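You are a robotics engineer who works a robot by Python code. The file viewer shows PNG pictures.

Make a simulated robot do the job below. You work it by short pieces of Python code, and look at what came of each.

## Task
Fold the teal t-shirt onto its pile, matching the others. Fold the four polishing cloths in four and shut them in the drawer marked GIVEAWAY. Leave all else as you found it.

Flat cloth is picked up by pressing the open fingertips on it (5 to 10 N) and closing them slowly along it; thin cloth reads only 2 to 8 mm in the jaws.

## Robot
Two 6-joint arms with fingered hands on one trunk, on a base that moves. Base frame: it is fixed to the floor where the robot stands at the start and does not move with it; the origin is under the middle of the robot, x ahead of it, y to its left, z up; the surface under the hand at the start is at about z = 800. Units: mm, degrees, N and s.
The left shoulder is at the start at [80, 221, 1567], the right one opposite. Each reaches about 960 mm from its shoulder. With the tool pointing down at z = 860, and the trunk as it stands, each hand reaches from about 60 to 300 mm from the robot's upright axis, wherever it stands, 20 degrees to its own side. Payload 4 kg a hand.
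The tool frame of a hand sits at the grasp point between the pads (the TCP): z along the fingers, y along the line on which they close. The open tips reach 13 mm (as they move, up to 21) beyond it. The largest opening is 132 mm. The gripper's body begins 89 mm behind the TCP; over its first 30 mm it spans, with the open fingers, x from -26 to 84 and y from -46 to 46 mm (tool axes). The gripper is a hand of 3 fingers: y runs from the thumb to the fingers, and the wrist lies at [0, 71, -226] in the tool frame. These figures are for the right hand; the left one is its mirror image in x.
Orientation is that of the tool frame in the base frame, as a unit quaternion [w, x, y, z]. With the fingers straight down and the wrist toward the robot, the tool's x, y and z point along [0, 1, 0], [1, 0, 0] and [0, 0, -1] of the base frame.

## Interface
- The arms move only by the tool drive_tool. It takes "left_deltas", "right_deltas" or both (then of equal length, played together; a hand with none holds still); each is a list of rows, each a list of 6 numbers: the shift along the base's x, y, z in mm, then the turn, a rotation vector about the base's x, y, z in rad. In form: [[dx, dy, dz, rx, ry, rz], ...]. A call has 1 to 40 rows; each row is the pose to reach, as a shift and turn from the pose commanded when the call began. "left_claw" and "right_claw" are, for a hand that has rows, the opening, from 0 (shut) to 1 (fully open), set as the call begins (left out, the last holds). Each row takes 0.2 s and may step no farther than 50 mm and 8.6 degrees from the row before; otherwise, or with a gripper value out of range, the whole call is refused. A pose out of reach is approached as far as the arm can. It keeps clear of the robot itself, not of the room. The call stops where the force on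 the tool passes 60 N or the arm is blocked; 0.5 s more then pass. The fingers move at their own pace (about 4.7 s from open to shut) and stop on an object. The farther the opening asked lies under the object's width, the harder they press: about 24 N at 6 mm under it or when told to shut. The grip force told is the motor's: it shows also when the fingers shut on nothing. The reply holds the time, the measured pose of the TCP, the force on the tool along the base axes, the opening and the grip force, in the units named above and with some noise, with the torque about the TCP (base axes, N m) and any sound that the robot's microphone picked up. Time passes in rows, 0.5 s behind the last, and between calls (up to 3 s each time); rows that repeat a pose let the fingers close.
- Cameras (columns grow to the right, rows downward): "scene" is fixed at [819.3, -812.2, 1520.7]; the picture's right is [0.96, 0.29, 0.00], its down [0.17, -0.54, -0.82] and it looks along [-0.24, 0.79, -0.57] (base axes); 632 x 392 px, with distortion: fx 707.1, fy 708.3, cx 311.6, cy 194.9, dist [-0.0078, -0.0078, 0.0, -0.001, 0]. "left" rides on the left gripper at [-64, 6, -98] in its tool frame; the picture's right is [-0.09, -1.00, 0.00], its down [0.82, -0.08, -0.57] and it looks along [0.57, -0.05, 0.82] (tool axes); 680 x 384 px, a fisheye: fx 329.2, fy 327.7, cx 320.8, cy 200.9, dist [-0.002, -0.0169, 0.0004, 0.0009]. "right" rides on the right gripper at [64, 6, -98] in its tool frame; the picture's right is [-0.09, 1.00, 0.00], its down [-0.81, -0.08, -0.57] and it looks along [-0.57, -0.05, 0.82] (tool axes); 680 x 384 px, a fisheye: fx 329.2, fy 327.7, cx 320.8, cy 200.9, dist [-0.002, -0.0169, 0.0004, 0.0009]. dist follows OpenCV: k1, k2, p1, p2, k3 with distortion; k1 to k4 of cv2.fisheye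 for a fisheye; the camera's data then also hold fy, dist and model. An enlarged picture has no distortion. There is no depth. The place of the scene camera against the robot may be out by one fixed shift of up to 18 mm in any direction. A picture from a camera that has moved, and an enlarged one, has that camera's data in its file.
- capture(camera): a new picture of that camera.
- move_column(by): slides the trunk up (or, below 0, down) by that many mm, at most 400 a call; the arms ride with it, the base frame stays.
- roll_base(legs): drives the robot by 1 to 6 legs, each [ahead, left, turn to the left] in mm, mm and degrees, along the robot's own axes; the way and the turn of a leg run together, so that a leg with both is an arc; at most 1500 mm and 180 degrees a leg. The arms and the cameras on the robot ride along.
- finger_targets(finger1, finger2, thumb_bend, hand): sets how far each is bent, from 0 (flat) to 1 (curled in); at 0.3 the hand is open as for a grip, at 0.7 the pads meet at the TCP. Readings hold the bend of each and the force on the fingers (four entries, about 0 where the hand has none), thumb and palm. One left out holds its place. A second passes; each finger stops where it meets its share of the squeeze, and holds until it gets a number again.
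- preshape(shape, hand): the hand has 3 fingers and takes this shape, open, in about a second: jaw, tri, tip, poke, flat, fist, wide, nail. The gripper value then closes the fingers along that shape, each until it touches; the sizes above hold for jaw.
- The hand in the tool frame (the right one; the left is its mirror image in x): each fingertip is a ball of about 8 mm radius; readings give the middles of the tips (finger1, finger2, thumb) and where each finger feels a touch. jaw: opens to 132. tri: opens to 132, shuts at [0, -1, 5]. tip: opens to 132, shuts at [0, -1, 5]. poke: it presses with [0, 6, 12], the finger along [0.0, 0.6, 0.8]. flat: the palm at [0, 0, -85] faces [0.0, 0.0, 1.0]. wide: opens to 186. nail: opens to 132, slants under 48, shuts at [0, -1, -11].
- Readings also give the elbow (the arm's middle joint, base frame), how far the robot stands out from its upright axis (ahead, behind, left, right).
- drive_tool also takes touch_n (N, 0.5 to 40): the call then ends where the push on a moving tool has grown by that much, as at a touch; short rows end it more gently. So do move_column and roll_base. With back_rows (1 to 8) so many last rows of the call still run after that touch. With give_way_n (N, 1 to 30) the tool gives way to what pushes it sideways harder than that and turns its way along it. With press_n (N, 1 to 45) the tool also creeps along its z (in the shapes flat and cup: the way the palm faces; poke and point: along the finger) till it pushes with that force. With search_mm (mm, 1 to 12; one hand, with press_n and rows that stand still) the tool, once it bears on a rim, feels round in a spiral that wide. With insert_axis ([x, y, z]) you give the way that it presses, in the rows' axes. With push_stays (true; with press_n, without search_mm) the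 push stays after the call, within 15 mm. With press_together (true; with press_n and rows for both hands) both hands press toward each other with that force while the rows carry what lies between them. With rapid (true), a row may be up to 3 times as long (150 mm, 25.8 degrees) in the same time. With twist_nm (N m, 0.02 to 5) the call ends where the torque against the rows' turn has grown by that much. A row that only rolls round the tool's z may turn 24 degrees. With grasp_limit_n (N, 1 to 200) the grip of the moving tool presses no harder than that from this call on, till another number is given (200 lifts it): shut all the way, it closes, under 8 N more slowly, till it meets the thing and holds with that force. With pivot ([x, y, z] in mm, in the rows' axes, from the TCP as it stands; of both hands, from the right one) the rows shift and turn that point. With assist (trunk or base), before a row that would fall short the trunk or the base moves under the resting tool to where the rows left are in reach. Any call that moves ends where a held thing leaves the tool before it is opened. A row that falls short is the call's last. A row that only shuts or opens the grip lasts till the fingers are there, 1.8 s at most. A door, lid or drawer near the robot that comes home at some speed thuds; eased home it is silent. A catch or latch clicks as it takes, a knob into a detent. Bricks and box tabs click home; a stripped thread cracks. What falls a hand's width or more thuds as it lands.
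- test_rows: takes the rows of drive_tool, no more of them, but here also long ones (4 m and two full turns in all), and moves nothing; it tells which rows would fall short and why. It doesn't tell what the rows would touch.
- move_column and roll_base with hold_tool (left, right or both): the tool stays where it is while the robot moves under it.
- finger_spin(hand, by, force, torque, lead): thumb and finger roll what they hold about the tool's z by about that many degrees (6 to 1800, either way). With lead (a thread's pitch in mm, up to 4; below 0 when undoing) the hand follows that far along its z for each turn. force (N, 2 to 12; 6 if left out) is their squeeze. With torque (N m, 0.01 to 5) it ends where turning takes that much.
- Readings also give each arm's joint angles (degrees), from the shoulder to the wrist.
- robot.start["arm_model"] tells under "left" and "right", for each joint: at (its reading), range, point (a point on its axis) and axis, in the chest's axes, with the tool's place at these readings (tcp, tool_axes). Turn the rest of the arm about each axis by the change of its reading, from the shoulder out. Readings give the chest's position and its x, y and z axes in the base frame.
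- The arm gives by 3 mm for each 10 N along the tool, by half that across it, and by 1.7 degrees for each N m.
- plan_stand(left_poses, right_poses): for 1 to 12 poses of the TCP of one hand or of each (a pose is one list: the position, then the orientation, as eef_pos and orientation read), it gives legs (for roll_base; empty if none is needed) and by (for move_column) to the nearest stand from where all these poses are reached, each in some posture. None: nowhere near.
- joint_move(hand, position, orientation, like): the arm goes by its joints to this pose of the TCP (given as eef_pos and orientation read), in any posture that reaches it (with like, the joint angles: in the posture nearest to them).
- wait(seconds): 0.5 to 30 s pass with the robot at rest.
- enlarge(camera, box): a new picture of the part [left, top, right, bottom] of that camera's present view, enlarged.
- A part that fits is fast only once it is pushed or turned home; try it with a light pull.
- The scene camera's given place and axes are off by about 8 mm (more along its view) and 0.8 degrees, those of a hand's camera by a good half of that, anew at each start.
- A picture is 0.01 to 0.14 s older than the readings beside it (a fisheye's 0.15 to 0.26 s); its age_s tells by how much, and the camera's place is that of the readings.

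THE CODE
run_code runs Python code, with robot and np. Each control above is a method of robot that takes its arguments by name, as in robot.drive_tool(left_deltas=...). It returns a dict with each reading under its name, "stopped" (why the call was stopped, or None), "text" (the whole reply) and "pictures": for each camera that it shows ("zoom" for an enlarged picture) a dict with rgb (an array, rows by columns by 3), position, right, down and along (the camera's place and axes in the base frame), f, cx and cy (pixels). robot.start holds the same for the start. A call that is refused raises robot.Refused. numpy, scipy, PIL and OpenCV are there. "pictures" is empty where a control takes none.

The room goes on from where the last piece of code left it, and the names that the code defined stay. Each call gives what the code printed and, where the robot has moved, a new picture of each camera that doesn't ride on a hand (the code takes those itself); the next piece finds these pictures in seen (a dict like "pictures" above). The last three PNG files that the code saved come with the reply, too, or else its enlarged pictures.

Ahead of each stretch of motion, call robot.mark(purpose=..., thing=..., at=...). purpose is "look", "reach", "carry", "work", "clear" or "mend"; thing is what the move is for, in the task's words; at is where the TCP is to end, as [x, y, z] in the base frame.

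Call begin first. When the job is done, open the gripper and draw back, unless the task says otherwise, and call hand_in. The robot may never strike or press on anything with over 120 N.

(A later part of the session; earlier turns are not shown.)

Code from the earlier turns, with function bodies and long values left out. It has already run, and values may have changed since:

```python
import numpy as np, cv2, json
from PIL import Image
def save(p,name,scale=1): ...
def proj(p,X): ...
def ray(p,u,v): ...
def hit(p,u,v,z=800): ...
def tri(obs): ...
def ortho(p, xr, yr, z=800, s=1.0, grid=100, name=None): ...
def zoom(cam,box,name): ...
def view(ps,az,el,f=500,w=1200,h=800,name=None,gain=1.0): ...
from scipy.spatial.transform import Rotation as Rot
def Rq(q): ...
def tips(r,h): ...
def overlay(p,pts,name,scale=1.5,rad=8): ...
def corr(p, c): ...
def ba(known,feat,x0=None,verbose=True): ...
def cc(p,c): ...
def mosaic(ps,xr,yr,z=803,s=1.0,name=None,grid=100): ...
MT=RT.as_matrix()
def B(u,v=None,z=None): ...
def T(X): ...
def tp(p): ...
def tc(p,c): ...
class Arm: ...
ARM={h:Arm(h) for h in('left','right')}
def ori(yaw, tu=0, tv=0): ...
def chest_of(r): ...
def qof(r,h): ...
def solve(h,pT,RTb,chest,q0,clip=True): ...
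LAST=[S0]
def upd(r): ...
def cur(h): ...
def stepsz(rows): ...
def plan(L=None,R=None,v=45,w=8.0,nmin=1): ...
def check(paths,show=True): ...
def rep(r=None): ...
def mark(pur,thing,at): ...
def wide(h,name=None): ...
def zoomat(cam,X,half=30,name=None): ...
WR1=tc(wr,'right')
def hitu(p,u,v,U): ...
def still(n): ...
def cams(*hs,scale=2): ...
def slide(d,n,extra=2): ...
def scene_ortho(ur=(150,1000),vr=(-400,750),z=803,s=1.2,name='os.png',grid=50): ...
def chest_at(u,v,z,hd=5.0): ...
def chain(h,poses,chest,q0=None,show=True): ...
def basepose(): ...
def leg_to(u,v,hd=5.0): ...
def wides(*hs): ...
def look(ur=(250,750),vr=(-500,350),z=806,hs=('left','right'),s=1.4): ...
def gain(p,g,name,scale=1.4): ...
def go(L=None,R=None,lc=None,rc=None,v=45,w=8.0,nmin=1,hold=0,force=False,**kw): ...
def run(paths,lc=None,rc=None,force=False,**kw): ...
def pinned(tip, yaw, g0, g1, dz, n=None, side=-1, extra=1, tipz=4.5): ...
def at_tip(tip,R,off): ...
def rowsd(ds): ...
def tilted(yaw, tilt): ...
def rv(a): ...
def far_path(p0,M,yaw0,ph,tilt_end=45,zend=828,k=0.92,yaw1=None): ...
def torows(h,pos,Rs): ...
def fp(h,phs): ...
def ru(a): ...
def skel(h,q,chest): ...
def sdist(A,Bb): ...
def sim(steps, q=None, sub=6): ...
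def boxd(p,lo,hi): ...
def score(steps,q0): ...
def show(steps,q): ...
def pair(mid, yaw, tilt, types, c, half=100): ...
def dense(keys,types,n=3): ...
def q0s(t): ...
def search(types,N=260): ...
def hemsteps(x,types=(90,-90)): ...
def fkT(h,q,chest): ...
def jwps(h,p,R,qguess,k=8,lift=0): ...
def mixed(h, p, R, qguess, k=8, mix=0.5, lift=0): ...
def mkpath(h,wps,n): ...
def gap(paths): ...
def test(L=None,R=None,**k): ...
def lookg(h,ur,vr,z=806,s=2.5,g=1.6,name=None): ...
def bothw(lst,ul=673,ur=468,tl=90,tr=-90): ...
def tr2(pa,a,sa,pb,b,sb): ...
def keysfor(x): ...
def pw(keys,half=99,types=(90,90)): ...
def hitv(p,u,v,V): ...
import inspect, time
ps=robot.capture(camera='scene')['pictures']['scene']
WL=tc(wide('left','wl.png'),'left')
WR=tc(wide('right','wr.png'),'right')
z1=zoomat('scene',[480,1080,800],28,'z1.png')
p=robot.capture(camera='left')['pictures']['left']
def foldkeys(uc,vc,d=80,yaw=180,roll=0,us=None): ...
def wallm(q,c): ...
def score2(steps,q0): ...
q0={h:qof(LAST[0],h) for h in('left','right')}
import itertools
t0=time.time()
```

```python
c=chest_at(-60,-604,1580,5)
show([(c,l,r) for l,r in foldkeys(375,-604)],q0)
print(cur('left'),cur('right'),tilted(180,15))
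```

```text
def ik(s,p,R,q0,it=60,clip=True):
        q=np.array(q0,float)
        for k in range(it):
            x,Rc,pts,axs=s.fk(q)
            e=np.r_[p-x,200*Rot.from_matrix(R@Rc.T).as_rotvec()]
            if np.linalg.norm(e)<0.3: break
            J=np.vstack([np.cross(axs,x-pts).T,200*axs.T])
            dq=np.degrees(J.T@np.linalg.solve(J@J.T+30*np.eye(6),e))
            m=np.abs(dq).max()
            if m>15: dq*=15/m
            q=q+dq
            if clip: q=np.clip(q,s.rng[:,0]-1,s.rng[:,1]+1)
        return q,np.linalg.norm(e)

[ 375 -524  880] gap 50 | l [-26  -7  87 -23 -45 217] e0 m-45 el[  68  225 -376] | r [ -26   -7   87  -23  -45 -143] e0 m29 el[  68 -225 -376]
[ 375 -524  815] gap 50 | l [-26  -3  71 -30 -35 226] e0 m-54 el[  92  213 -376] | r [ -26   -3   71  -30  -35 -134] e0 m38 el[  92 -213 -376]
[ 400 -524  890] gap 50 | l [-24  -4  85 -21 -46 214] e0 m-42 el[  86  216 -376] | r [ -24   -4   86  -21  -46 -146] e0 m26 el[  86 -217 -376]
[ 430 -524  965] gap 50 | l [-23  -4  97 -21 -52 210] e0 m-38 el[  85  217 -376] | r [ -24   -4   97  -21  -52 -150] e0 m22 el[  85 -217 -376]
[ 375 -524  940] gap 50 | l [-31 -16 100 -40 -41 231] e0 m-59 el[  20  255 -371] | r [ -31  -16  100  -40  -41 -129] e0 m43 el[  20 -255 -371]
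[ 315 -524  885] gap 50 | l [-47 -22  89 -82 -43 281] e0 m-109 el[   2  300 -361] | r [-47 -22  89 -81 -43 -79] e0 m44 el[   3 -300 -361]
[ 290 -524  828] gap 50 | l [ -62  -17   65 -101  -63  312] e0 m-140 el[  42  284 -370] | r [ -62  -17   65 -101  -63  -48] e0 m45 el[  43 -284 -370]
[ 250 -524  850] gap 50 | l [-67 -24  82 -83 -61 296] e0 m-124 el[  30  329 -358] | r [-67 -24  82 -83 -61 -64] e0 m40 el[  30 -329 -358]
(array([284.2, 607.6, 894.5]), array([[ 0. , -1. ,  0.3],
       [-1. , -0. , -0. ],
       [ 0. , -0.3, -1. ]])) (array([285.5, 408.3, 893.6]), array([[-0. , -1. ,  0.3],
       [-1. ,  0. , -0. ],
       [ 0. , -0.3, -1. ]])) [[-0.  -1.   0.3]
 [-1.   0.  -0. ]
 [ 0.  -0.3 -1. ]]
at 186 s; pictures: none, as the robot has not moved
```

```python
def foldkeys0(uc,vc,d=98,us=None):
    us=us or uc-85
    K=[(uc,870,8),(uc,815,0),(uc+25,890,12),(uc+55,965,22),(uc,940,28),(us+25,885,34),(us,828,40),(us-40,850,30)]
    return [((np.array([u,vc+d,z]),ori(0,t)),(np.array([u,vc-d,z]),ori(0,t))) for u,z,t in K]
qn={'left':np.array([-15,15,60,0,-100,15.]),'right':np.array([-15,15,60,0,-100,15.])}
for name,(uc,vc) in(('red',(375,-604)),('blue',(380,-911))):
    res=[]
    for bu,bv,hd in itertools.product([-210,-160,-110,-60,-10,40],[-560,-620,-680,-740,-780],[5,-5,-15,-25]):
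        c=chest_at(bu,bv,1580,hd)
        s=score2([(c,l,r) for l,r in foldkeys0(uc,vc)],qn); res.append((round(s[0]),bu,bv,hd,s[1]))
    res.sort(key=lambda a:-a[0]); print(name); 
    for r in res[:12]: print('  ',r)
c=chest_at(-60,-604,1580,5)
show([(c,l,r) for l,r in foldkeys0(375,-604)],qn)
```

```text
red
   (3, -60, -620, 5, (3, 18, 147, 37, 146))
   (3, -10, -560, -15, (3, 18, 131, 26, 212))
   (3, 40, -560, -25, (3, 18, 103, 33, 213))
   (3, 40, -620, -5, (3, 18, 127, 55, 96))
   (3, 40, -620, -15, (3, 18, 105, 43, 122))
   (3, 40, -680, -5, (3, 18, 108, 47, 63))
   (2, -60, -560, 5, (2, 18, 141, 32, 213))
   (2, -60, -680, 5, (2, 18, 130, 22, 102))
   (2, -10, -560, 5, (2, 18, 137, 50, 181))
   (2, -10, -560, -5, (2, 18, 144, 46, 194))
   (2, -10, -620, 5, (2, 18, 142, 53, 111))
   (2, -10, -620, -5, (2, 18, 131, 40, 130))
blue
   (4, -10, -680, -15, (4, 18, 109, 19, 46))
   (4, 40, -620, -15, (4, 18, 80, 34, 46))
   (3, -60, -780, -5, (3, 18, 129, 20, 28))
   (3, -10, -740, -15, (3, 18, 129, 28, 46))
   (3, -10, -780, -15, (3, 18, 142, 29, 24))
   (3, 40, -680, -25, (3, 18, 119, 28, 46))
   (3, 40, -740, -25, (3, 18, 141, 34, 46))
   (2, -10, -740, -5, (2, 18, 106, 40, 46))
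   (2, -10, -780, -5, (2, 18, 130, 47, 28))
   (2, 40, -680, -15, (2, 18, 91, 47, 46))
   (2, 40, -740, -15, (2, 18, 128, 50, 46))
   (2, 40, -780, 5, (2, 18, 92, 49, 38))
[ 375 -506  870] gap 18 | l [ -17    8   69   10 -108   18] e0 m7 el[ 162  194 -365] | r [ -17    8   69   10 -108   18] e0 m7 el[ 163 -194 -365]
[ 375 -506  815] gap 18 | l [-16  21  39  10 -99  14] e0 m16 el[ 239  174 -336] | r [-16  21  39  10 -99  14] e0 m16 el[ 239 -174 -336]
[ 400 -506  890] gap 18 | l [ -17    8   73    8 -108   17] e0 m7 el[ 164  194 -365] | r [ -17    8   73    8 -108   18] e0 m7 el[ 164 -194 -365]
[ 430 -506  965] gap 18 | l [ -17    5   90    6 -112   19] e0 m3 el[ 143  200 -370] | r [ -17    5   90    6 -112   19] e0 m3 el[ 143 -200 -370]
[ 375 -506  940] gap 18 | l [ -21   -6   97    5 -102   22] e0 m13 el[  72  222 -376] | r [ -21   -6   97    5 -102   22] e0 m13 el[  72 -222 -376]
[ 315 -506  885] gap 18 | l [-28 -16  96   3 -85  28] e0 m30 el[  16  253 -370] | r [-28 -16  96   3 -85  28] e0 m30 el[  16 -253 -371]
[ 290 -506  828] gap 18 | l [-34 -18  86   0 -68  34] e0 m47 el[   9  266 -368] | r [-34 -18  86   0 -68  34] e0 m47 el[   9 -266 -368]
[ 250 -506  850] gap 18 | l [-34 -21  94   6 -82  33] e0 m33 el[  -4  275 -364] | r [-34 -21  94   6 -82  33] e0 m33 el[  -4 -275 -364]
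at 186 s; pictures: none, as the robot has not moved
```

```python
for px in[(210,0),(300,300),(360,505)]: print('wall foot',hit(WR1,px[0]/1.5,px[1]/1.5,0).round())
# pile top: yellow tip + letter B seen from the left and right hand cams / scene
sc=tc(ps,'scene')
tr2(WL,(716,500),1.5,sc,(634,134),2)
tr2(WL,(660,472),1.5,sc,(583,125),2)
tr2(WR,(310,468),1.5,sc,(596,200),2)
res=[]
for bu,bv,hd in itertools.product([-30,0,30,60],[-640,-670,-700,-730,-760],[5,0,-5,-10,-15]):
    c=chest_at(bu,bv,1580,hd)
    s1=score2([(c,l,r) for l,r in foldkeys0(375,-604,100)],qn); s2=score2([(c,l,r) for l,r in foldkeys0(380,-911,100)],qn)
    if s1[1] and s2[1]: res.append((min(min(s1[1][0]*8,s2[1][0]*8),min(s1[1][3],s2[1][3])),bu,bv,hd,s1[1],s2[1]))
res.sort(key=lambda a:-a[0])
for r in res[:25]: print(r)
```

```text
wall foot [-1165. -1113.     0.]
wall foot [ -451. -1107.     0.]
wall foot [  325. -1107.     0.]
[469.7 575.  864.4] [3.2 3.2]
[404.2 600.4 856.7] [1. 1.]
[460.3 410.9 862.1] [2.4 2.4]
(24, 30, -640, -10, (3, 22, 109, 44, 100), (3, 22, 65, 28, 44))
(24, 30, -640, -15, (4, 22, 94, 36, 113), (3, 22, 85, 39, 44))
(24, 30, -670, -15, (4, 22, 66, 29, 94), (3, 22, 90, 42, 44))
(24, 60, -640, -5, (3, 22, 121, 58, 68), (3, 22, 21, 28, 44))
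(24, 60, -640, -10, (3, 22, 110, 53, 80), (3, 22, 44, 39, 44))
(24, 60, -640, -15, (4, 22, 93, 47, 94), (3, 22, 67, 46, 44))
(16, 0, -670, -10, (2, 22, 94, 22, 100), (3, 22, 86, 30, 44))
(16, 0, -700, -5, (2, 22, 90, 27, 75), (2, 22, 77, 31, 44))
(16, 30, -670, -5, (2, 22, 113, 46, 72), (2, 22, 46, 31, 44))
(16, 30, -670, -10, (3, 22, 94, 39, 83), (2, 22, 70, 41, 44))
(16, 30, -700, 0, (2, 22, 110, 48, 51), (2, 22, 28, 32, 44))
(16, 30, -700, -5, (2, 22, 91, 41, 60), (2, 22, 59, 42, 44))
(16, 30, -700, -10, (3, 22, 34, 32, 69), (2, 22, 84, 48, 44))
(16, 60, -670, 0, (3, 22, 121, 59, 46), (2, 22, 0, 31, 44))
(16, 60, -670, -5, (4, 22, 109, 54, 55), (2, 22, 21, 41, 44))
(16, 60, -670, -10, (4, 22, 94, 49, 65), (2, 22, 50, 47, 44))
(16, 60, -670, -15, (5, 22, 65, 43, 77), (2, 22, 75, 52, 44))
(16, 60, -700, 5, (2, 22, 123, 60, 31), (3, 22, 0, 34, 44))
(16, 60, -700, 0, (3, 22, 111, 55, 38), (2, 22, 0, 42, 44))
(16, 60, -700, -5, (4, 22, 89, 50, 45), (2, 22, 34, 49, 44))
(16, 60, -700, -10, (4, 22, 0, 44, 54), (2, 22, 66, 54, 44))
(16, 60, -730, 5, (2, 22, 92, 55, 26), (2, 22, 0, 43, 44))
(16, 60, -730, 0, (3, 22, 26, 50, 32), (2, 22, 23, 50, 44))
(16, 60, -760, 5, (2, 22, 5, 50, 23), (2, 22, 24, 50, 44))
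(16, 60, -760, 0, (3, 22, 0, 44, 28), (2, 22, 74, 55, 44))
at 186 s; pictures: none, as the robot has not moved
```

```python
def local_to_now(p,R,bu,bv,hd):
    (cu,cv),h0=basepose(); Z=Rot.from_rotvec([0,0,np.radians(h0-hd)]).as_matrix()
    return np.array([cu,cv,0])+Z@(np.array(p,float)-[bu,bv,0]),Z@R
ST=(30,-645,-12)
tg={h:local_to_now([370,v,925],ori(0,20),*ST) for h,v in(('left',-494),('right',-714))}
print(tg['left'][0],tg['right'][0])
Lw=mixed('left',*tg['left'],qn['left'],8,0.7); Rw=mixed('right',*tg['right'],qn['right'],8,0.7)
for a,b in zip(Lw,Rw): print(a[0].round(),a[1][:,2].round(2),b[0].round(),b[1][:,2].round(2))
test(Lw,Rw,w=8.4)
```

```text
[165.  525.5 925. ] [230.  315.3 925. ]
[269. 598. 896.] [ 0.2  0.1 -1. ] [277. 401. 895.] [ 0.2  0.2 -1. ]
[254. 590. 899.] [ 0.2  0.2 -0.9] [271. 393. 899.] [ 0.2  0.3 -0.9]
[241. 581. 903.] [ 0.2  0.3 -0.9] [266. 384. 903.] [ 0.2  0.4 -0.9]
[228. 571. 908.] [ 0.3  0.4 -0.9] [262. 373. 908.] [ 0.3  0.4 -0.8]
[215. 560. 912.] [ 0.3  0.3 -0.9] [257. 361. 912.] [ 0.4  0.4 -0.8]
[200. 549. 916.] [ 0.4  0.3 -0.9] [250. 346. 916.] [ 0.4  0.3 -0.8]
[184. 537. 920.] [ 0.4  0.2 -0.9] [241. 331. 920.] [ 0.4  0.2 -0.9]
[165. 525. 925.] [ 0.3  0.1 -0.9] [230. 315. 925.] [ 0.3  0.1 -0.9]
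left n 22 max err 0 min margin 11 q min [   7.  -28.   96.    3. -104.   10.] max [ 29. -21. 112.  47. -35. 118.] end [   7.  -28.  112.    3. -104.   10.]
right n 22 max err 0 min margin 8 q min [ -60.   -4.   70.  -56. -107.  -93.] max [-45.   7.  91.  10. -59.  29.] end [ -45.   -2.   91.   10. -107.   29.]
gap 42
every row is in reach
at 186 s; pictures: scene
```

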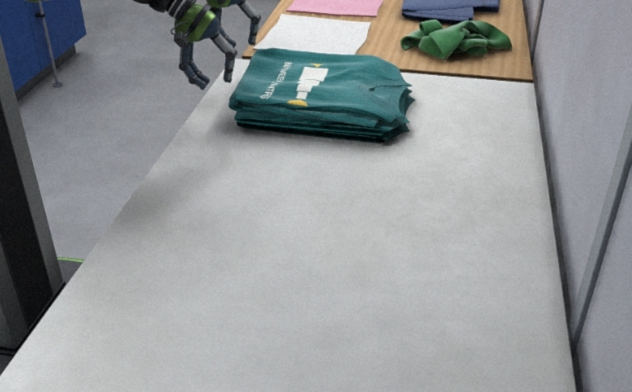

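```python
mark('reach','red polishing cloth',[370,-494,925])
go(Lw,Rw,lc=0.38,rc=0.38,w=8.4)
r=upd(robot.roll_base(legs=[leg_to(*ST)])); rep(r); print(basepose(), r['stands out'])
W=wides('left','right')
ortho(W['left'],(100,800),(-1150,-350),z=804,s=1.3,grid=50,name='o1.png')
ortho(W['right'],(100,800),(-1150,-350),z=804,s=1.3,grid=50,name='o2.png')
save(W['left'],'wl.png',1.5)
```

```text
t 192.1 stopped None base [-139.2, 269.6, 5.2] chest [-138.7, 265.0, 1580.3]
  left [166.1 525.5 923.9] y ['0.90', '0.28', '0.34'] z ['0.33', '0.10', '-0.94'] F [0.1, 0.1, 1.3] gap 50.2 grip 0.0 q [   8.  -28.  112.    4. -104.   10.]
  right [229.5 315.  925.4] y ['0.90', '0.28', '0.34'] z ['0.33', '0.10', '-0.94'] F [-0.4, -0.6, 0.3] gap 49.8 grip 0.1 q [ -45.   -3.   92.   10. -107.   30.]
t 197.2 stopped None base [77.9, -634.1, -12.1] chest [79.3, -632.1, 1580.3]
  left [ 366.7 -482.4  924.1] y ['0.94', '-0.00', '0.34'] z ['0.34', '-0.01', '-0.94'] F [-0.5, 0.0, 1.4] gap 50.2 grip 0.0 q [   8.  -28.  113.    4. -104.   10.]
  right [ 364.6 -702.3  925.5] y ['0.94', '-0.00', '0.34'] z ['0.34', '-0.01', '-0.94'] F [-0.4, -0.5, 0.2] gap 49.8 grip 0.0 q [ -45.   -3.   92.   10. -107.   30.]
(array([  22.3, -638.5]), -12.1) [400.0, 290.0, 300.0, 320.0]
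at 197 s; pictures: scene, o1.png, o2.png, wl.png
```

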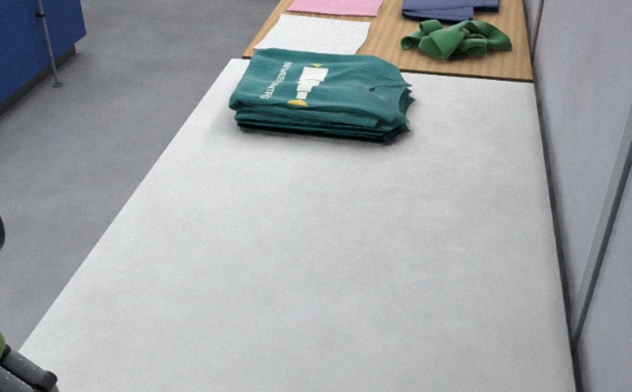

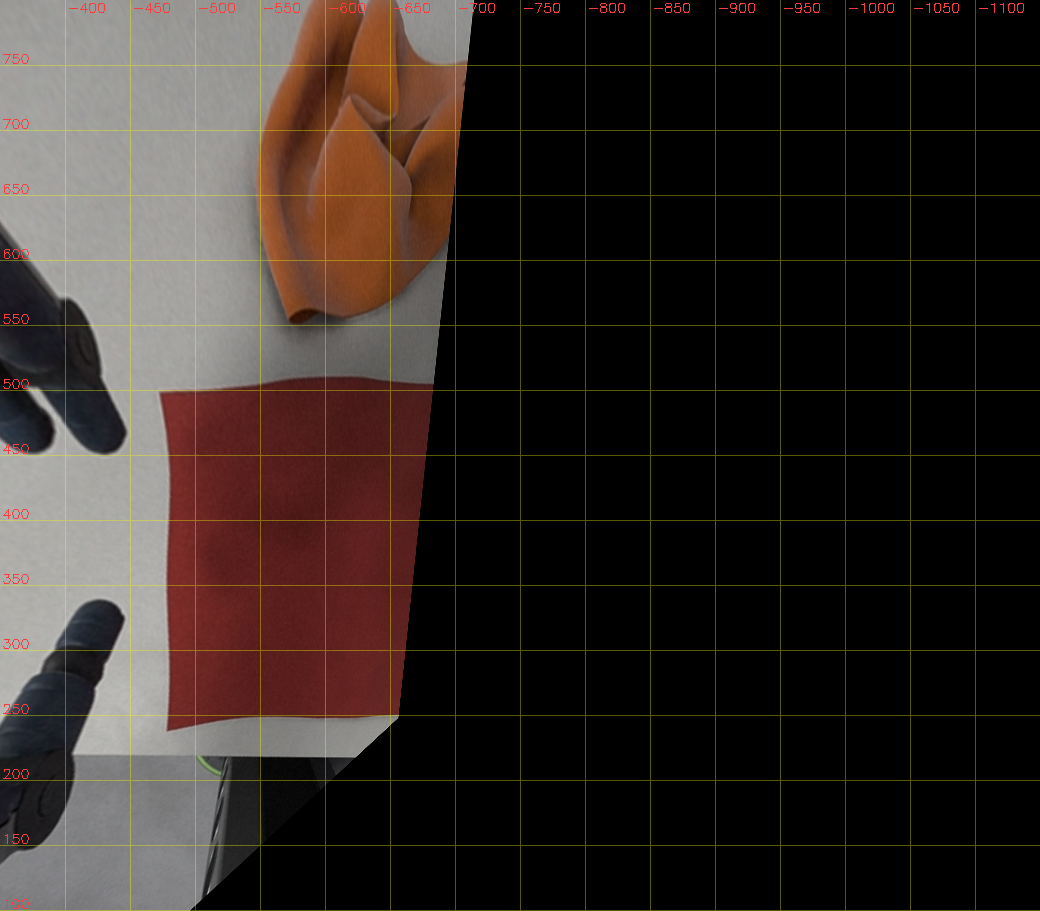

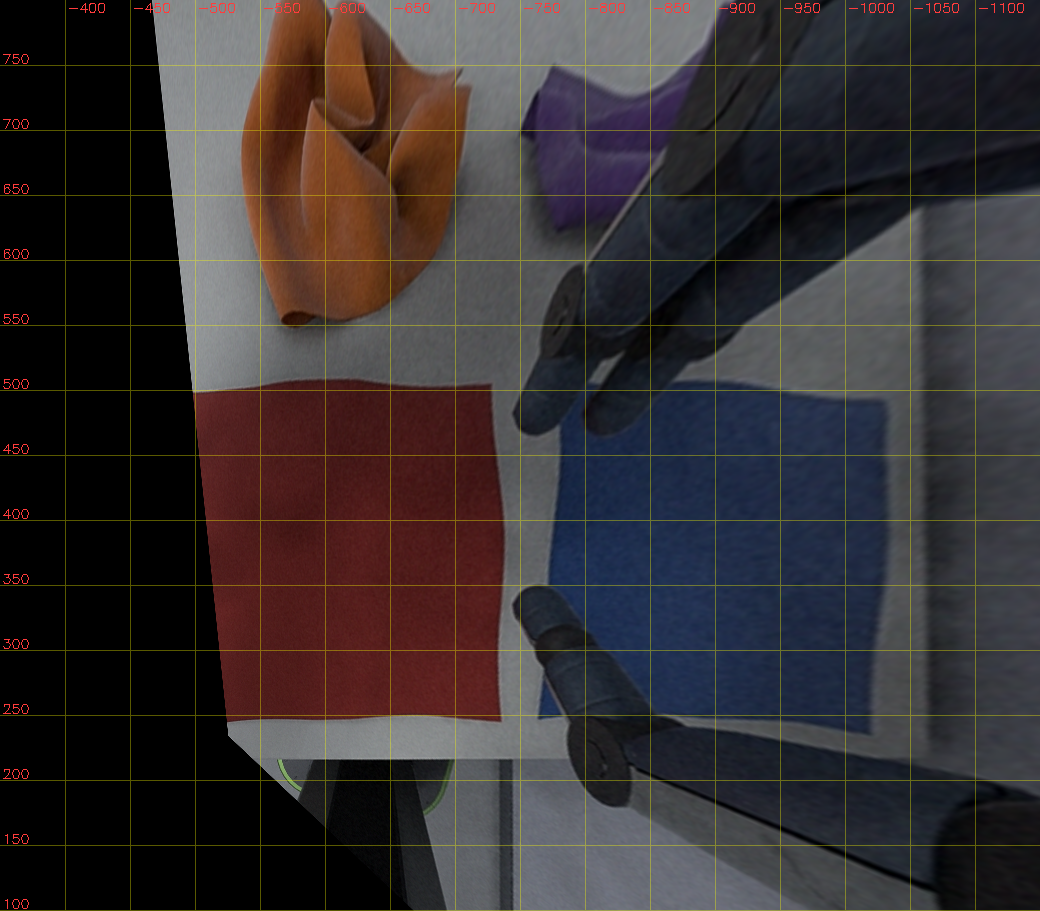

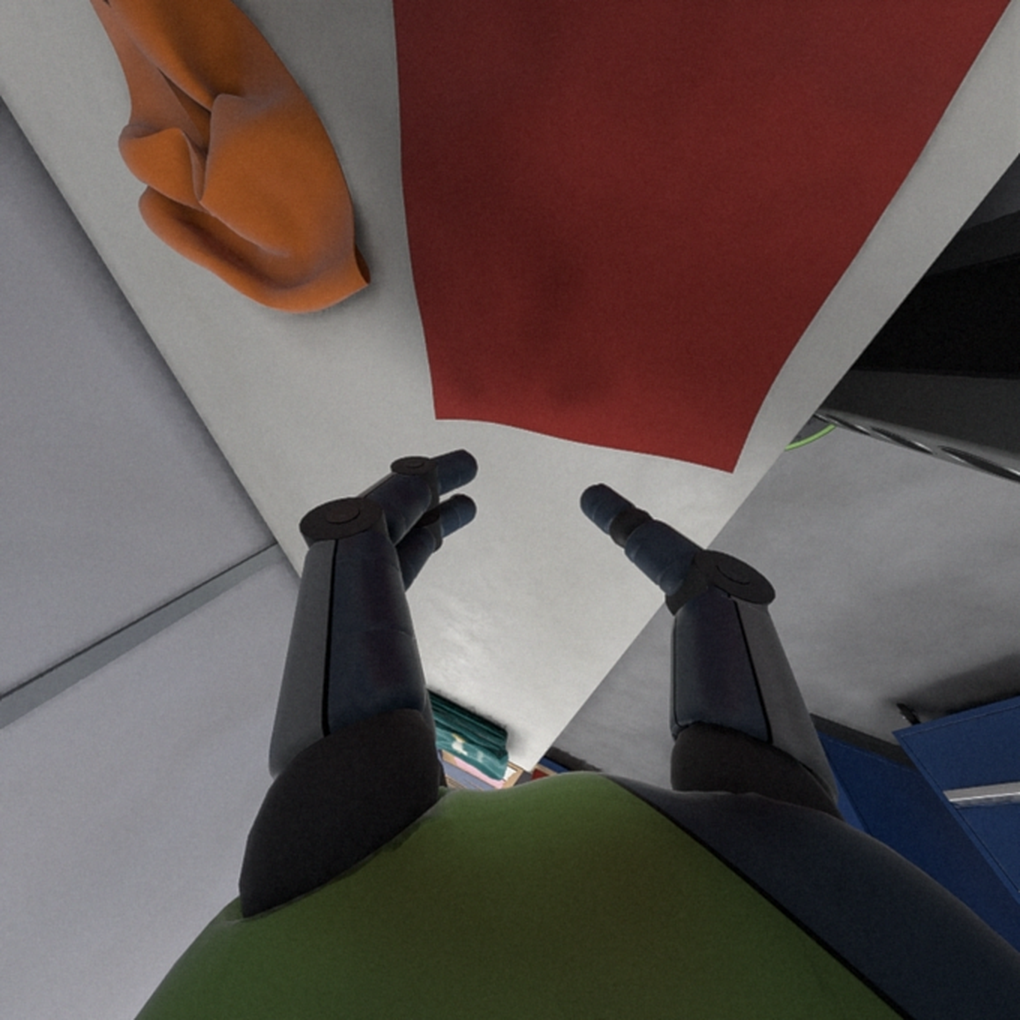

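```python
PL=np.array([374,-508,821.]); PR=np.array([377,-708,821.])
mark('reach','red polishing cloth',PL)
go([(PL+[0,0,35],ori(-1,6)),(PL,ori(-1,0))],[(PR+[0,0,35],ori(-1,6)),(PR,ori(-1,0))],v=30)
mark('work','red polishing cloth',PL-[0,0,4])
r=upd(robot.drive_tool(left_deltas=still(3),right_deltas=still(3),press_n=6)); rep(r)
r=upd(robot.drive_tool(left_deltas=still(10),right_deltas=still(10),press_n=6,left_claw=0,right_claw=0)); rep(r)
C=cams('left','right',scale=1.5)
```

```text
t 198.9 stopped None base [78.0, -634.2, -12.1] chest [81.5, -633.6, 1580.3]
  left [ 374.4 -508.9  820.9] y ['1.00', '-0.02', '-0.00'] z ['-0.00', '0.00', '-1.00'] F [-0.1, 0.1, 0.5] gap 50.2 grip 0.0 q [   5.   -9.   78.    7. -109.   11.]
  right [ 377.3 -708.8  820.2] y ['1.00', '-0.02', '-0.00'] z ['-0.00', '0.00', '-1.00'] F [0.4, -0.3, 0.5] gap 49.9 grip 0.1 q [ -39.   19.   44.   14. -100.   20.]
t 200.1 stopped None base [78.0, -634.2, -12.1] chest [81.1, -633.6, 1580.3]
  left [ 374.3 -509.4  816.2] y ['1.00', '-0.02', '0.00'] z ['0.00', '0.00', '-1.00'] F [-0.2, 0.4, 0.0] gap 50.2 grip 0.0 q [   5.   -9.   77.    7. -108.   11.]
  right [ 377.7 -708.4  815.5] y ['1.00', '-0.02', '0.00'] z ['0.00', '0.00', '-1.00'] F [-0.4, -0.5, 1.3] gap 49.8 grip 0.1 q [-39.  20.  41.  14. -99.  20.]
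t 205.5 stopped None base [78.0, -634.2, -12.1] chest [80.3, -633.8, 1580.3]
  left [ 374.9 -508.7  813.9] y ['1.00', '-0.02', '0.00'] z ['0.00', '0.00', '-1.00'] F [0.1, 0.3, 5.9] gap 0.0 grip 24.1 q [   5.   -8.   76.    7. -107.   11.]
  right [ 377.8 -708.4  815.1] y ['1.00', '-0.02', '0.00'] z ['0.00', '-0.00', '-1.00'] F [0.6, -0.4, 4.9] gap 0.0 grip 23.9 q [-39.  20.  41.  14. -98.  20.]
at 206 s; pictures: scene, left.png, right.png
```

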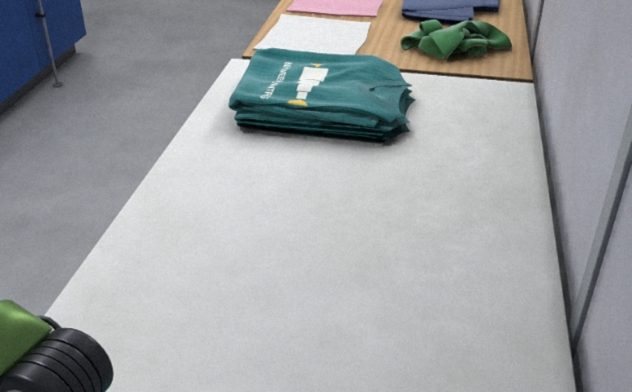

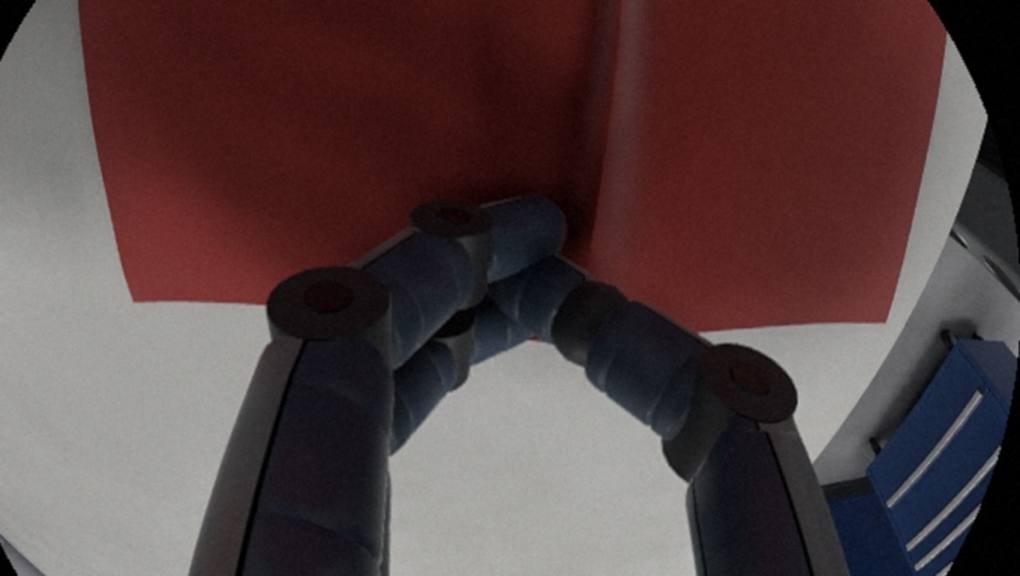

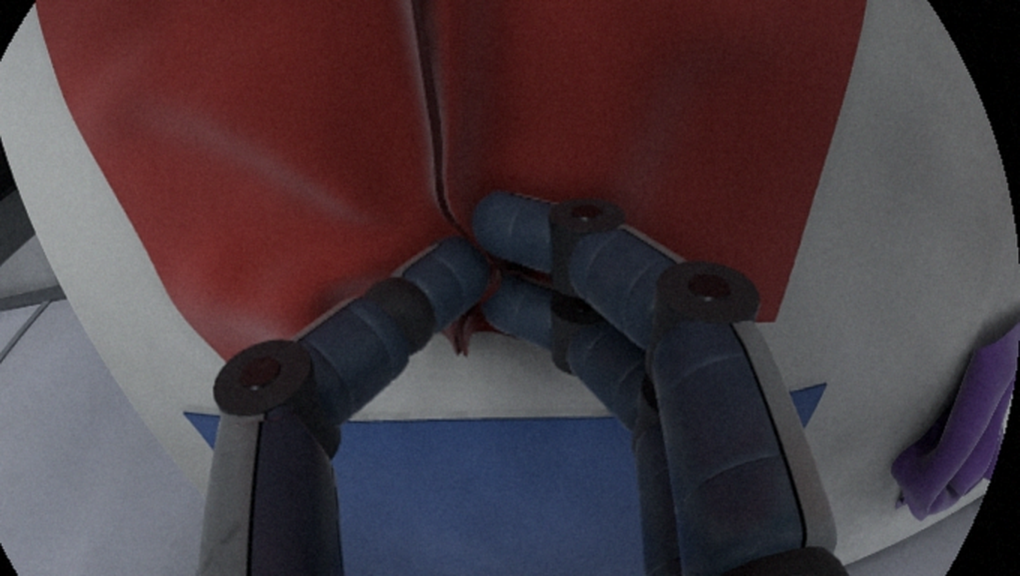

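```python
W=wides('left','right')
a=ortho(W['left'],(200,560),(-780,-440),z=804,s=2,grid=50); b=ortho(W['right'],(200,560),(-780,-440),z=804,s=2,grid=50)
Image.fromarray(np.clip(np.hstack([a,b])*1.8,0,255).astype(np.uint8)).save('o1.png')
z=robot.enlarge(camera='left',box=[280,90,460,250])['pictures']['zoom']; gain(z,2.6,'z1.png')
z=robot.enlarge(camera='right',box=[230,90,410,250])['pictures']['zoom']; gain(z,2.2,'z2.png')
print(r['left_fingertips'],r['right_fingertips'],r['left_finger forces'],r['right_finger forces'])
```

```text
[[-11.6, -0.2, 4.1], [11.9, 0.8, 3.5], [-0.5, 0.4, 1.8]] [[12.1, 4.6, 5.6], [-11.7, 5.5, 4.4], [0.0, -8.0, 3.5]] [0.0, 0.0, 0.1, 0.1, 0.0, 0.1] [0.0, 0.1, 0.0, 0.0, 0.0, 0.0]
at 206 s; pictures: o1.png, z1.png, z2.png
```

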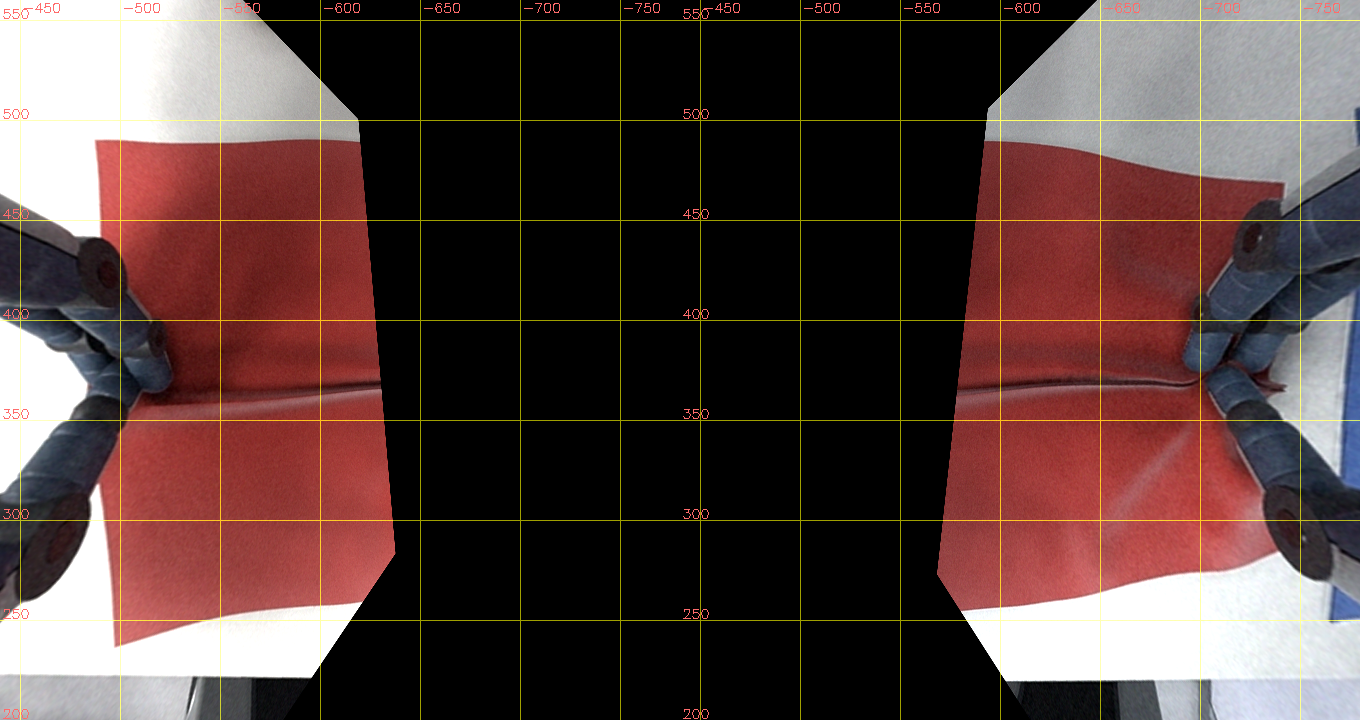

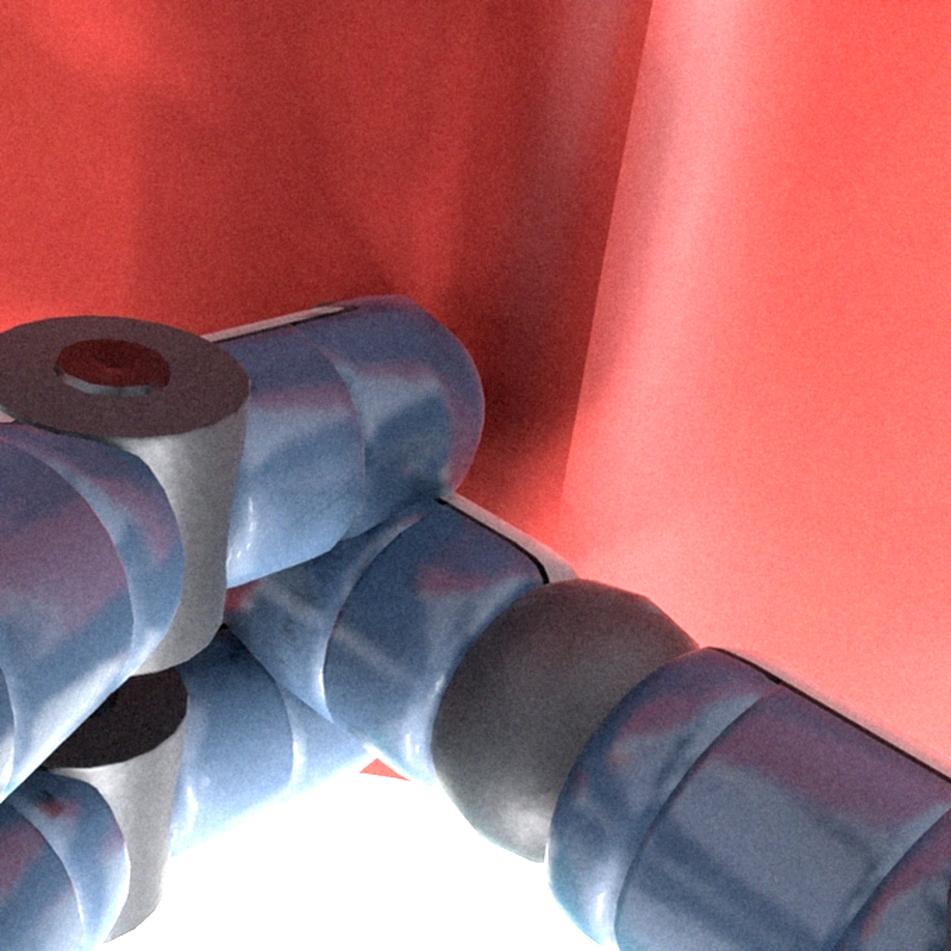

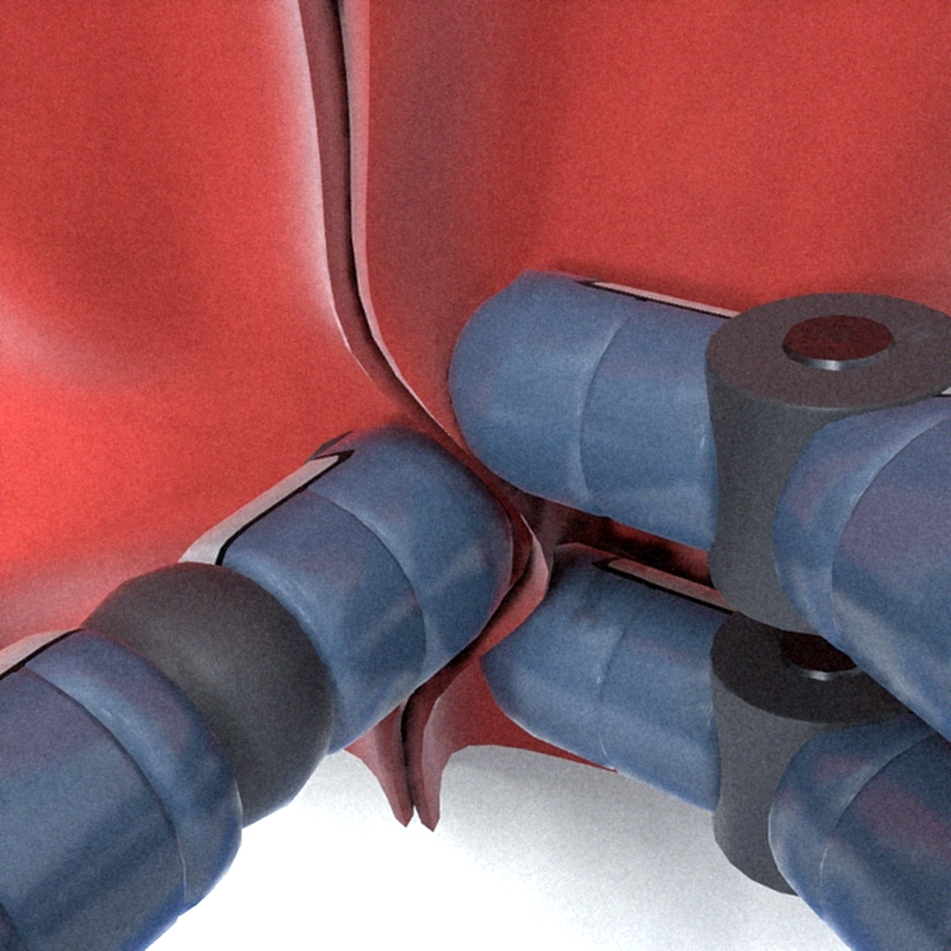

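```python
mark('mend','red polishing cloth',[366,-524,815])
p,R=cur('left')
go([(p+[0,0,16],None)],v=16)
P=np.array([366,-524,830.])
go([(P,ori(0)),(P,None),(P-[0,0,13.5],None)],lc=0.36,nmin=9)
r=upd(robot.drive_tool(left_deltas=still(5),press_n=6)); rep(r)
```

```text
t 206.5 stopped None base [78.0, -634.2, -12.1] chest [80.6, -633.6, 1580.3]
  left [ 373.7 -508.8  828.6] y ['1.00', '-0.02', '-0.00'] z ['-0.00', '0.00', '-1.00'] F [0.1, 0.0, -0.1] gap 0.0 grip 18.5 q [   5.  -10.   80.    8. -110.   11.]
  right [ 377.8 -708.4  815.1] y ['1.00', '-0.02', '0.00'] z ['0.00', '0.00', '-1.00'] F [0.4, -0.7, 5.2] gap 0.0 grip 24.1 q [-39.  20.  41.  14. -98.  20.]
t 208.8 stopped None base [78.0, -634.2, -12.1] chest [80.8, -633.7, 1580.3]
  left [ 367.  -524.2  816.8] y ['1.00', '-0.01', '-0.00'] z ['-0.00', '0.00', '-1.00'] F [-0.1, -0.3, 0.5] gap 46.6 grip 0.0 q [   2.   -9.   78.   10. -107.   14.]
  right [ 377.9 -708.4  815.1] y ['1.00', '-0.02', '0.00'] z ['0.00', '0.00', '-1.00'] F [0.5, -0.8, 5.0] gap 0.0 grip 24.0 q [-39.  20.  41.  14. -98.  20.]
t 209.9 stopped None base [78.0, -634.2, -12.1] chest [80.2, -633.7, 1580.4]
  left [ 367.3 -524.1  814.8] y ['1.00', '-0.01', '0.00'] z ['0.00', '-0.00', '-1.00'] F [-0.5, 1.0, 6.0] gap 47.2 grip 0.1 q [   2.   -9.   77.   10. -107.   14.]
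  right [ 377.7 -708.4  815. ] y ['1.00', '-0.02', '0.00'] z ['0.00', '-0.00', '-1.00'] F [0.5, -0.7, 4.8] gap 0.0 grip 24.4 q [-39.  20.  41.  14. -98.  20.]
at 210 s; pictures: scene
```

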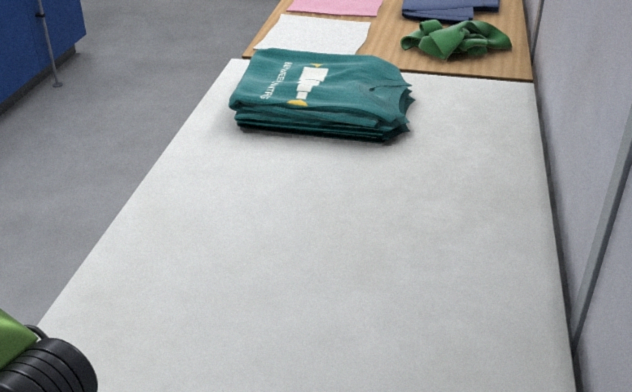

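```python
r=upd(robot.drive_tool(left_deltas=still(10),press_n=6,left_claw=0)); rep(r); print(r['left_fingertips'])
W=wides('left','right')
a=ortho(W['left'],(200,560),(-780,-440),z=804,s=2,grid=50); b=ortho(W['right'],(200,560),(-780,-440),z=804,s=2,grid=50)
Image.fromarray(np.clip(np.hstack([a,b])*1.8,0,255).astype(np.uint8)).save('o1.png')
```

```text
t 214.8 stopped None base [78.0, -634.2, -12.1] chest [80.0, -633.9, 1580.3]
  left [ 367.3 -524.8  814.9] y ['1.00', '0.00', '0.00'] z ['0.00', '0.00', '-1.00'] F [-0.1, 0.4, 4.6] gap 0.0 grip 24.8 q [   2.   -9.   77.   10. -107.   15.]
  right [ 378.  -708.3  814.9] y ['1.00', '-0.02', '0.00'] z ['0.00', '0.00', '-1.00'] F [-0.5, -1.2, 8.1] gap 0.0 grip 23.8 q [-39.  20.  41.  14. -98.  20.]
[[-11.8, 4.8, 4.8], [12.2, 4.0, 5.0], [0.2, -8.3, 4.2]]
at 215 s; pictures: scene, o1.png
```

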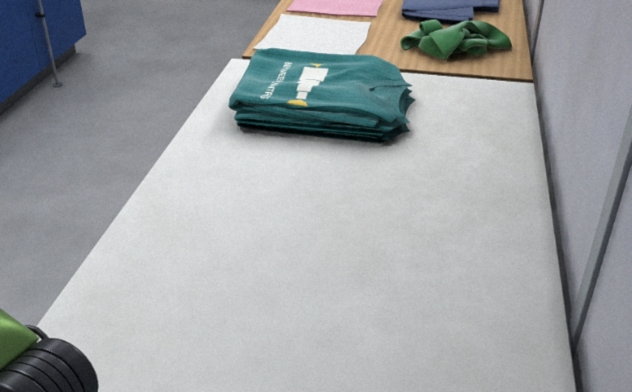

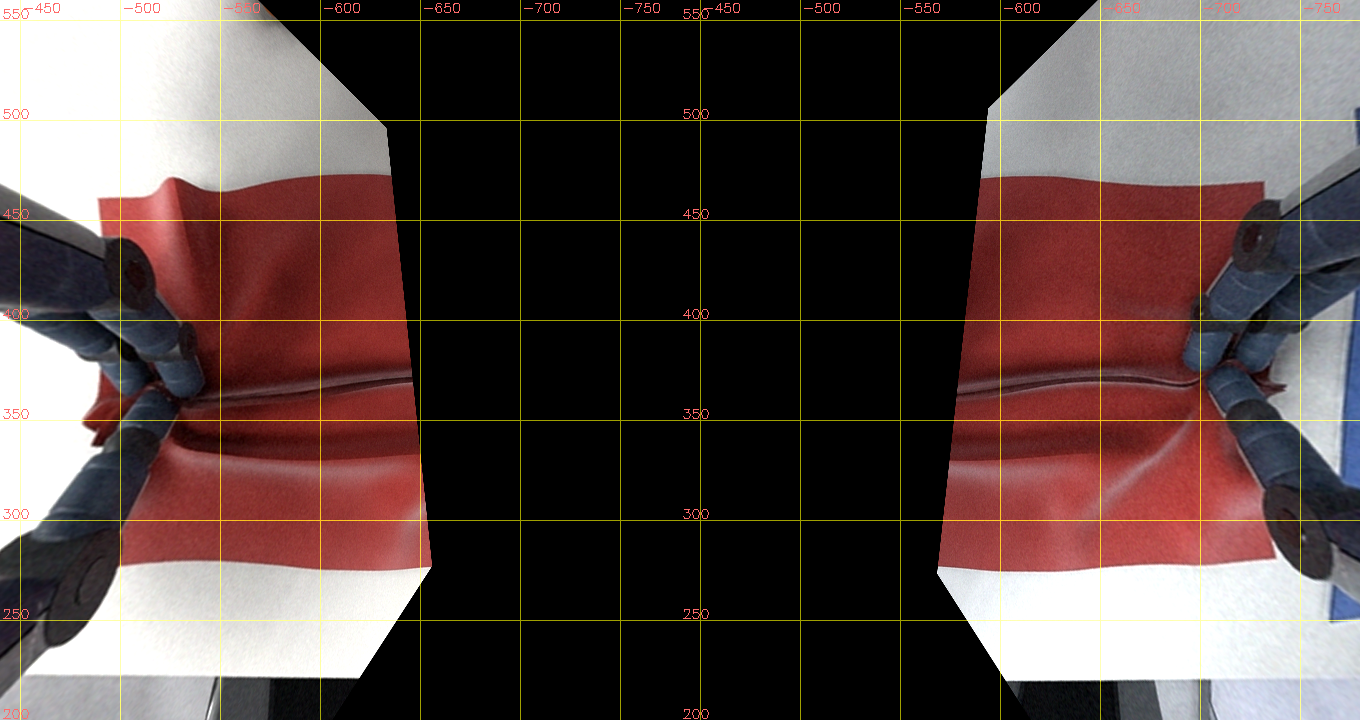

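```python
mark('work','red polishing cloth',[420,-518,945])
Lw=[([374,-522,850],ori(0,5)),([392,-519,905],ori(0,15)),([420,-518,945],ori(0,23))]
Rw=[([381,-709,850],ori(0,5)),([395,-711,905],ori(0,15)),([420,-712,945],ori(0,23))]
test(Lw,Rw,v=25)
go(Lw,Rw,v=25)
W=wides('left','right'); gain(W['left'],1.8,'wl.png'); gain(W['right'],1.8,'wr.png')
```

```text
left n 8 max err 0 min margin 6 q min [   1.  -21.   79.    5. -109.   15.] max [   2.  -10.  111.   10. -107.   17.] end [   1.  -21.  111.    5. -107.   17.]
right n 8 max err 0 min margin 7 q min [ -41.    3.   45.    7. -108.   20.] max [ -39.   18.   89.   14. -100.   25.] end [ -41.    3.   89.    7. -107.   25.]
gap 7
every row is in reach
t 216.8 stopped None base [78.0, -634.2, -12.1] chest [80.4, -633.8, 1580.3]
  left [ 419.8 -519.2  944. ] y ['0.92', '-0.00', '0.39'] z ['0.39', '-0.00', '-0.92'] F [0.2, -8.0, 1.1] gap 0.0 grip 23.8 q [   1.  -21.  112.    5. -106.   17.]
  right [ 419.5 -710.5  944.3] y ['0.92', '-0.01', '0.39'] z ['0.39', '0.00', '-0.92'] F [-0.9, 7.3, -0.4] gap 0.0 grip 23.7 q [ -41.    2.   90.    8. -107.   26.]
at 217 s; pictures: scene, wl.png, wr.png
```

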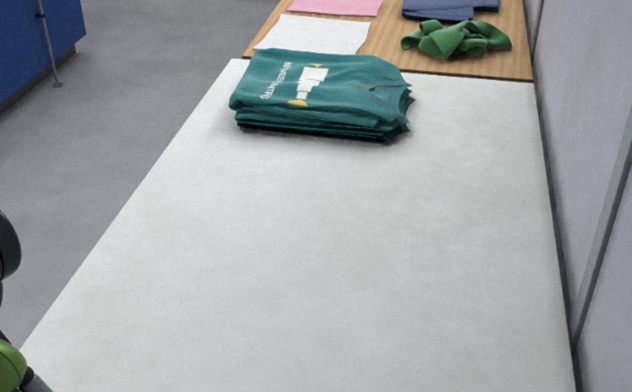

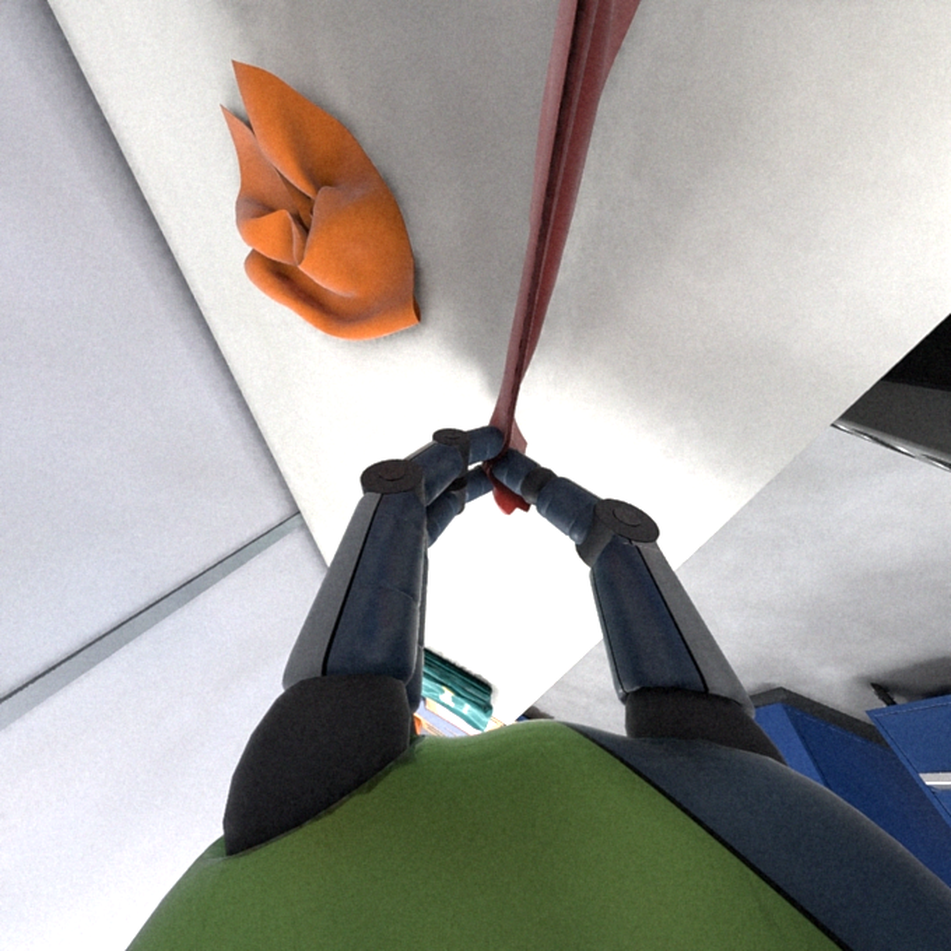

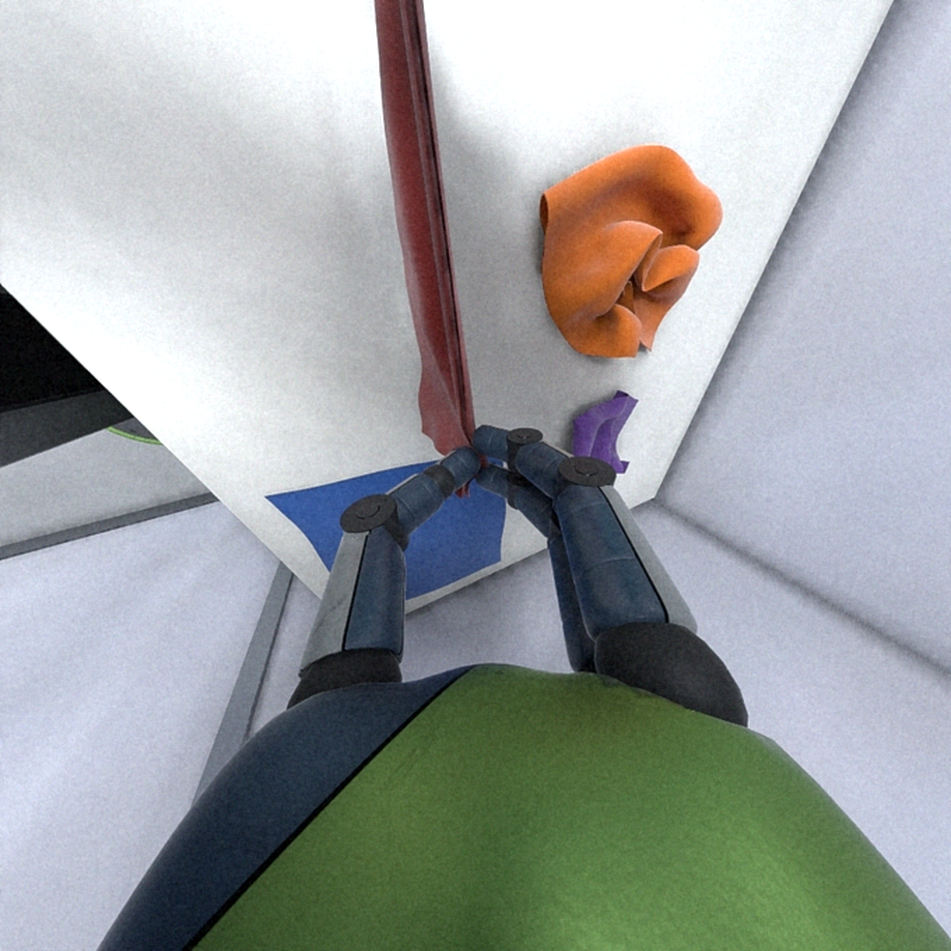

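```python
K=[(408,924,25),(378,903,29),(342,876,35),(312,849,41),(292,828,45)]
Lw=[([u,-522,z],ori(0,t)) for u,z,t in K]; Rw=[([u,-707,z],ori(0,t)) for u,z,t in K]
mark('work','red polishing cloth',Lw[-1][0])
go(Lw,Rw,v=20)
def both(ur,vr,z=804,s=2,g=1.8,name='o1.png'):
    W=wides('left','right')
    a=ortho(W['left'],ur,vr,z=z,s=s,grid=50); b=ortho(W['right'],ur,vr,z=z,s=s,grid=50)
    Image.fromarray(np.clip(np.hstack([a,b])*float(g),0,255).astype(np.uint8)).save(name); return W
W=both((200,560),(-780,-440)); gain(W['left'],1.8,'wl.png'); gain(W['right'],1.8,'wr.png')
```

```text
t 219.9 stopped None base [78.0, -634.2, -12.1] chest [79.1, -633.8, 1580.3]
  left [ 291.  -520.6  827.4] y ['0.71', '0.00', '0.71'] z ['0.71', '0.01', '-0.71'] F [0.5, -2.2, 2.5] gap 0.0 grip 23.6 q [-60. -36.  93.  -6. -56.  81.]
  right [ 291.7 -708.6  827.5] y ['0.70', '0.00', '0.71'] z ['0.71', '0.00', '-0.70'] F [-0.9, 1.6, 0.1] gap 0.0 grip 23.6 q [-65. -18.  83.  -4. -62.  50.]
at 220 s; pictures: scene, o1.png, wl.png, wr.png
```

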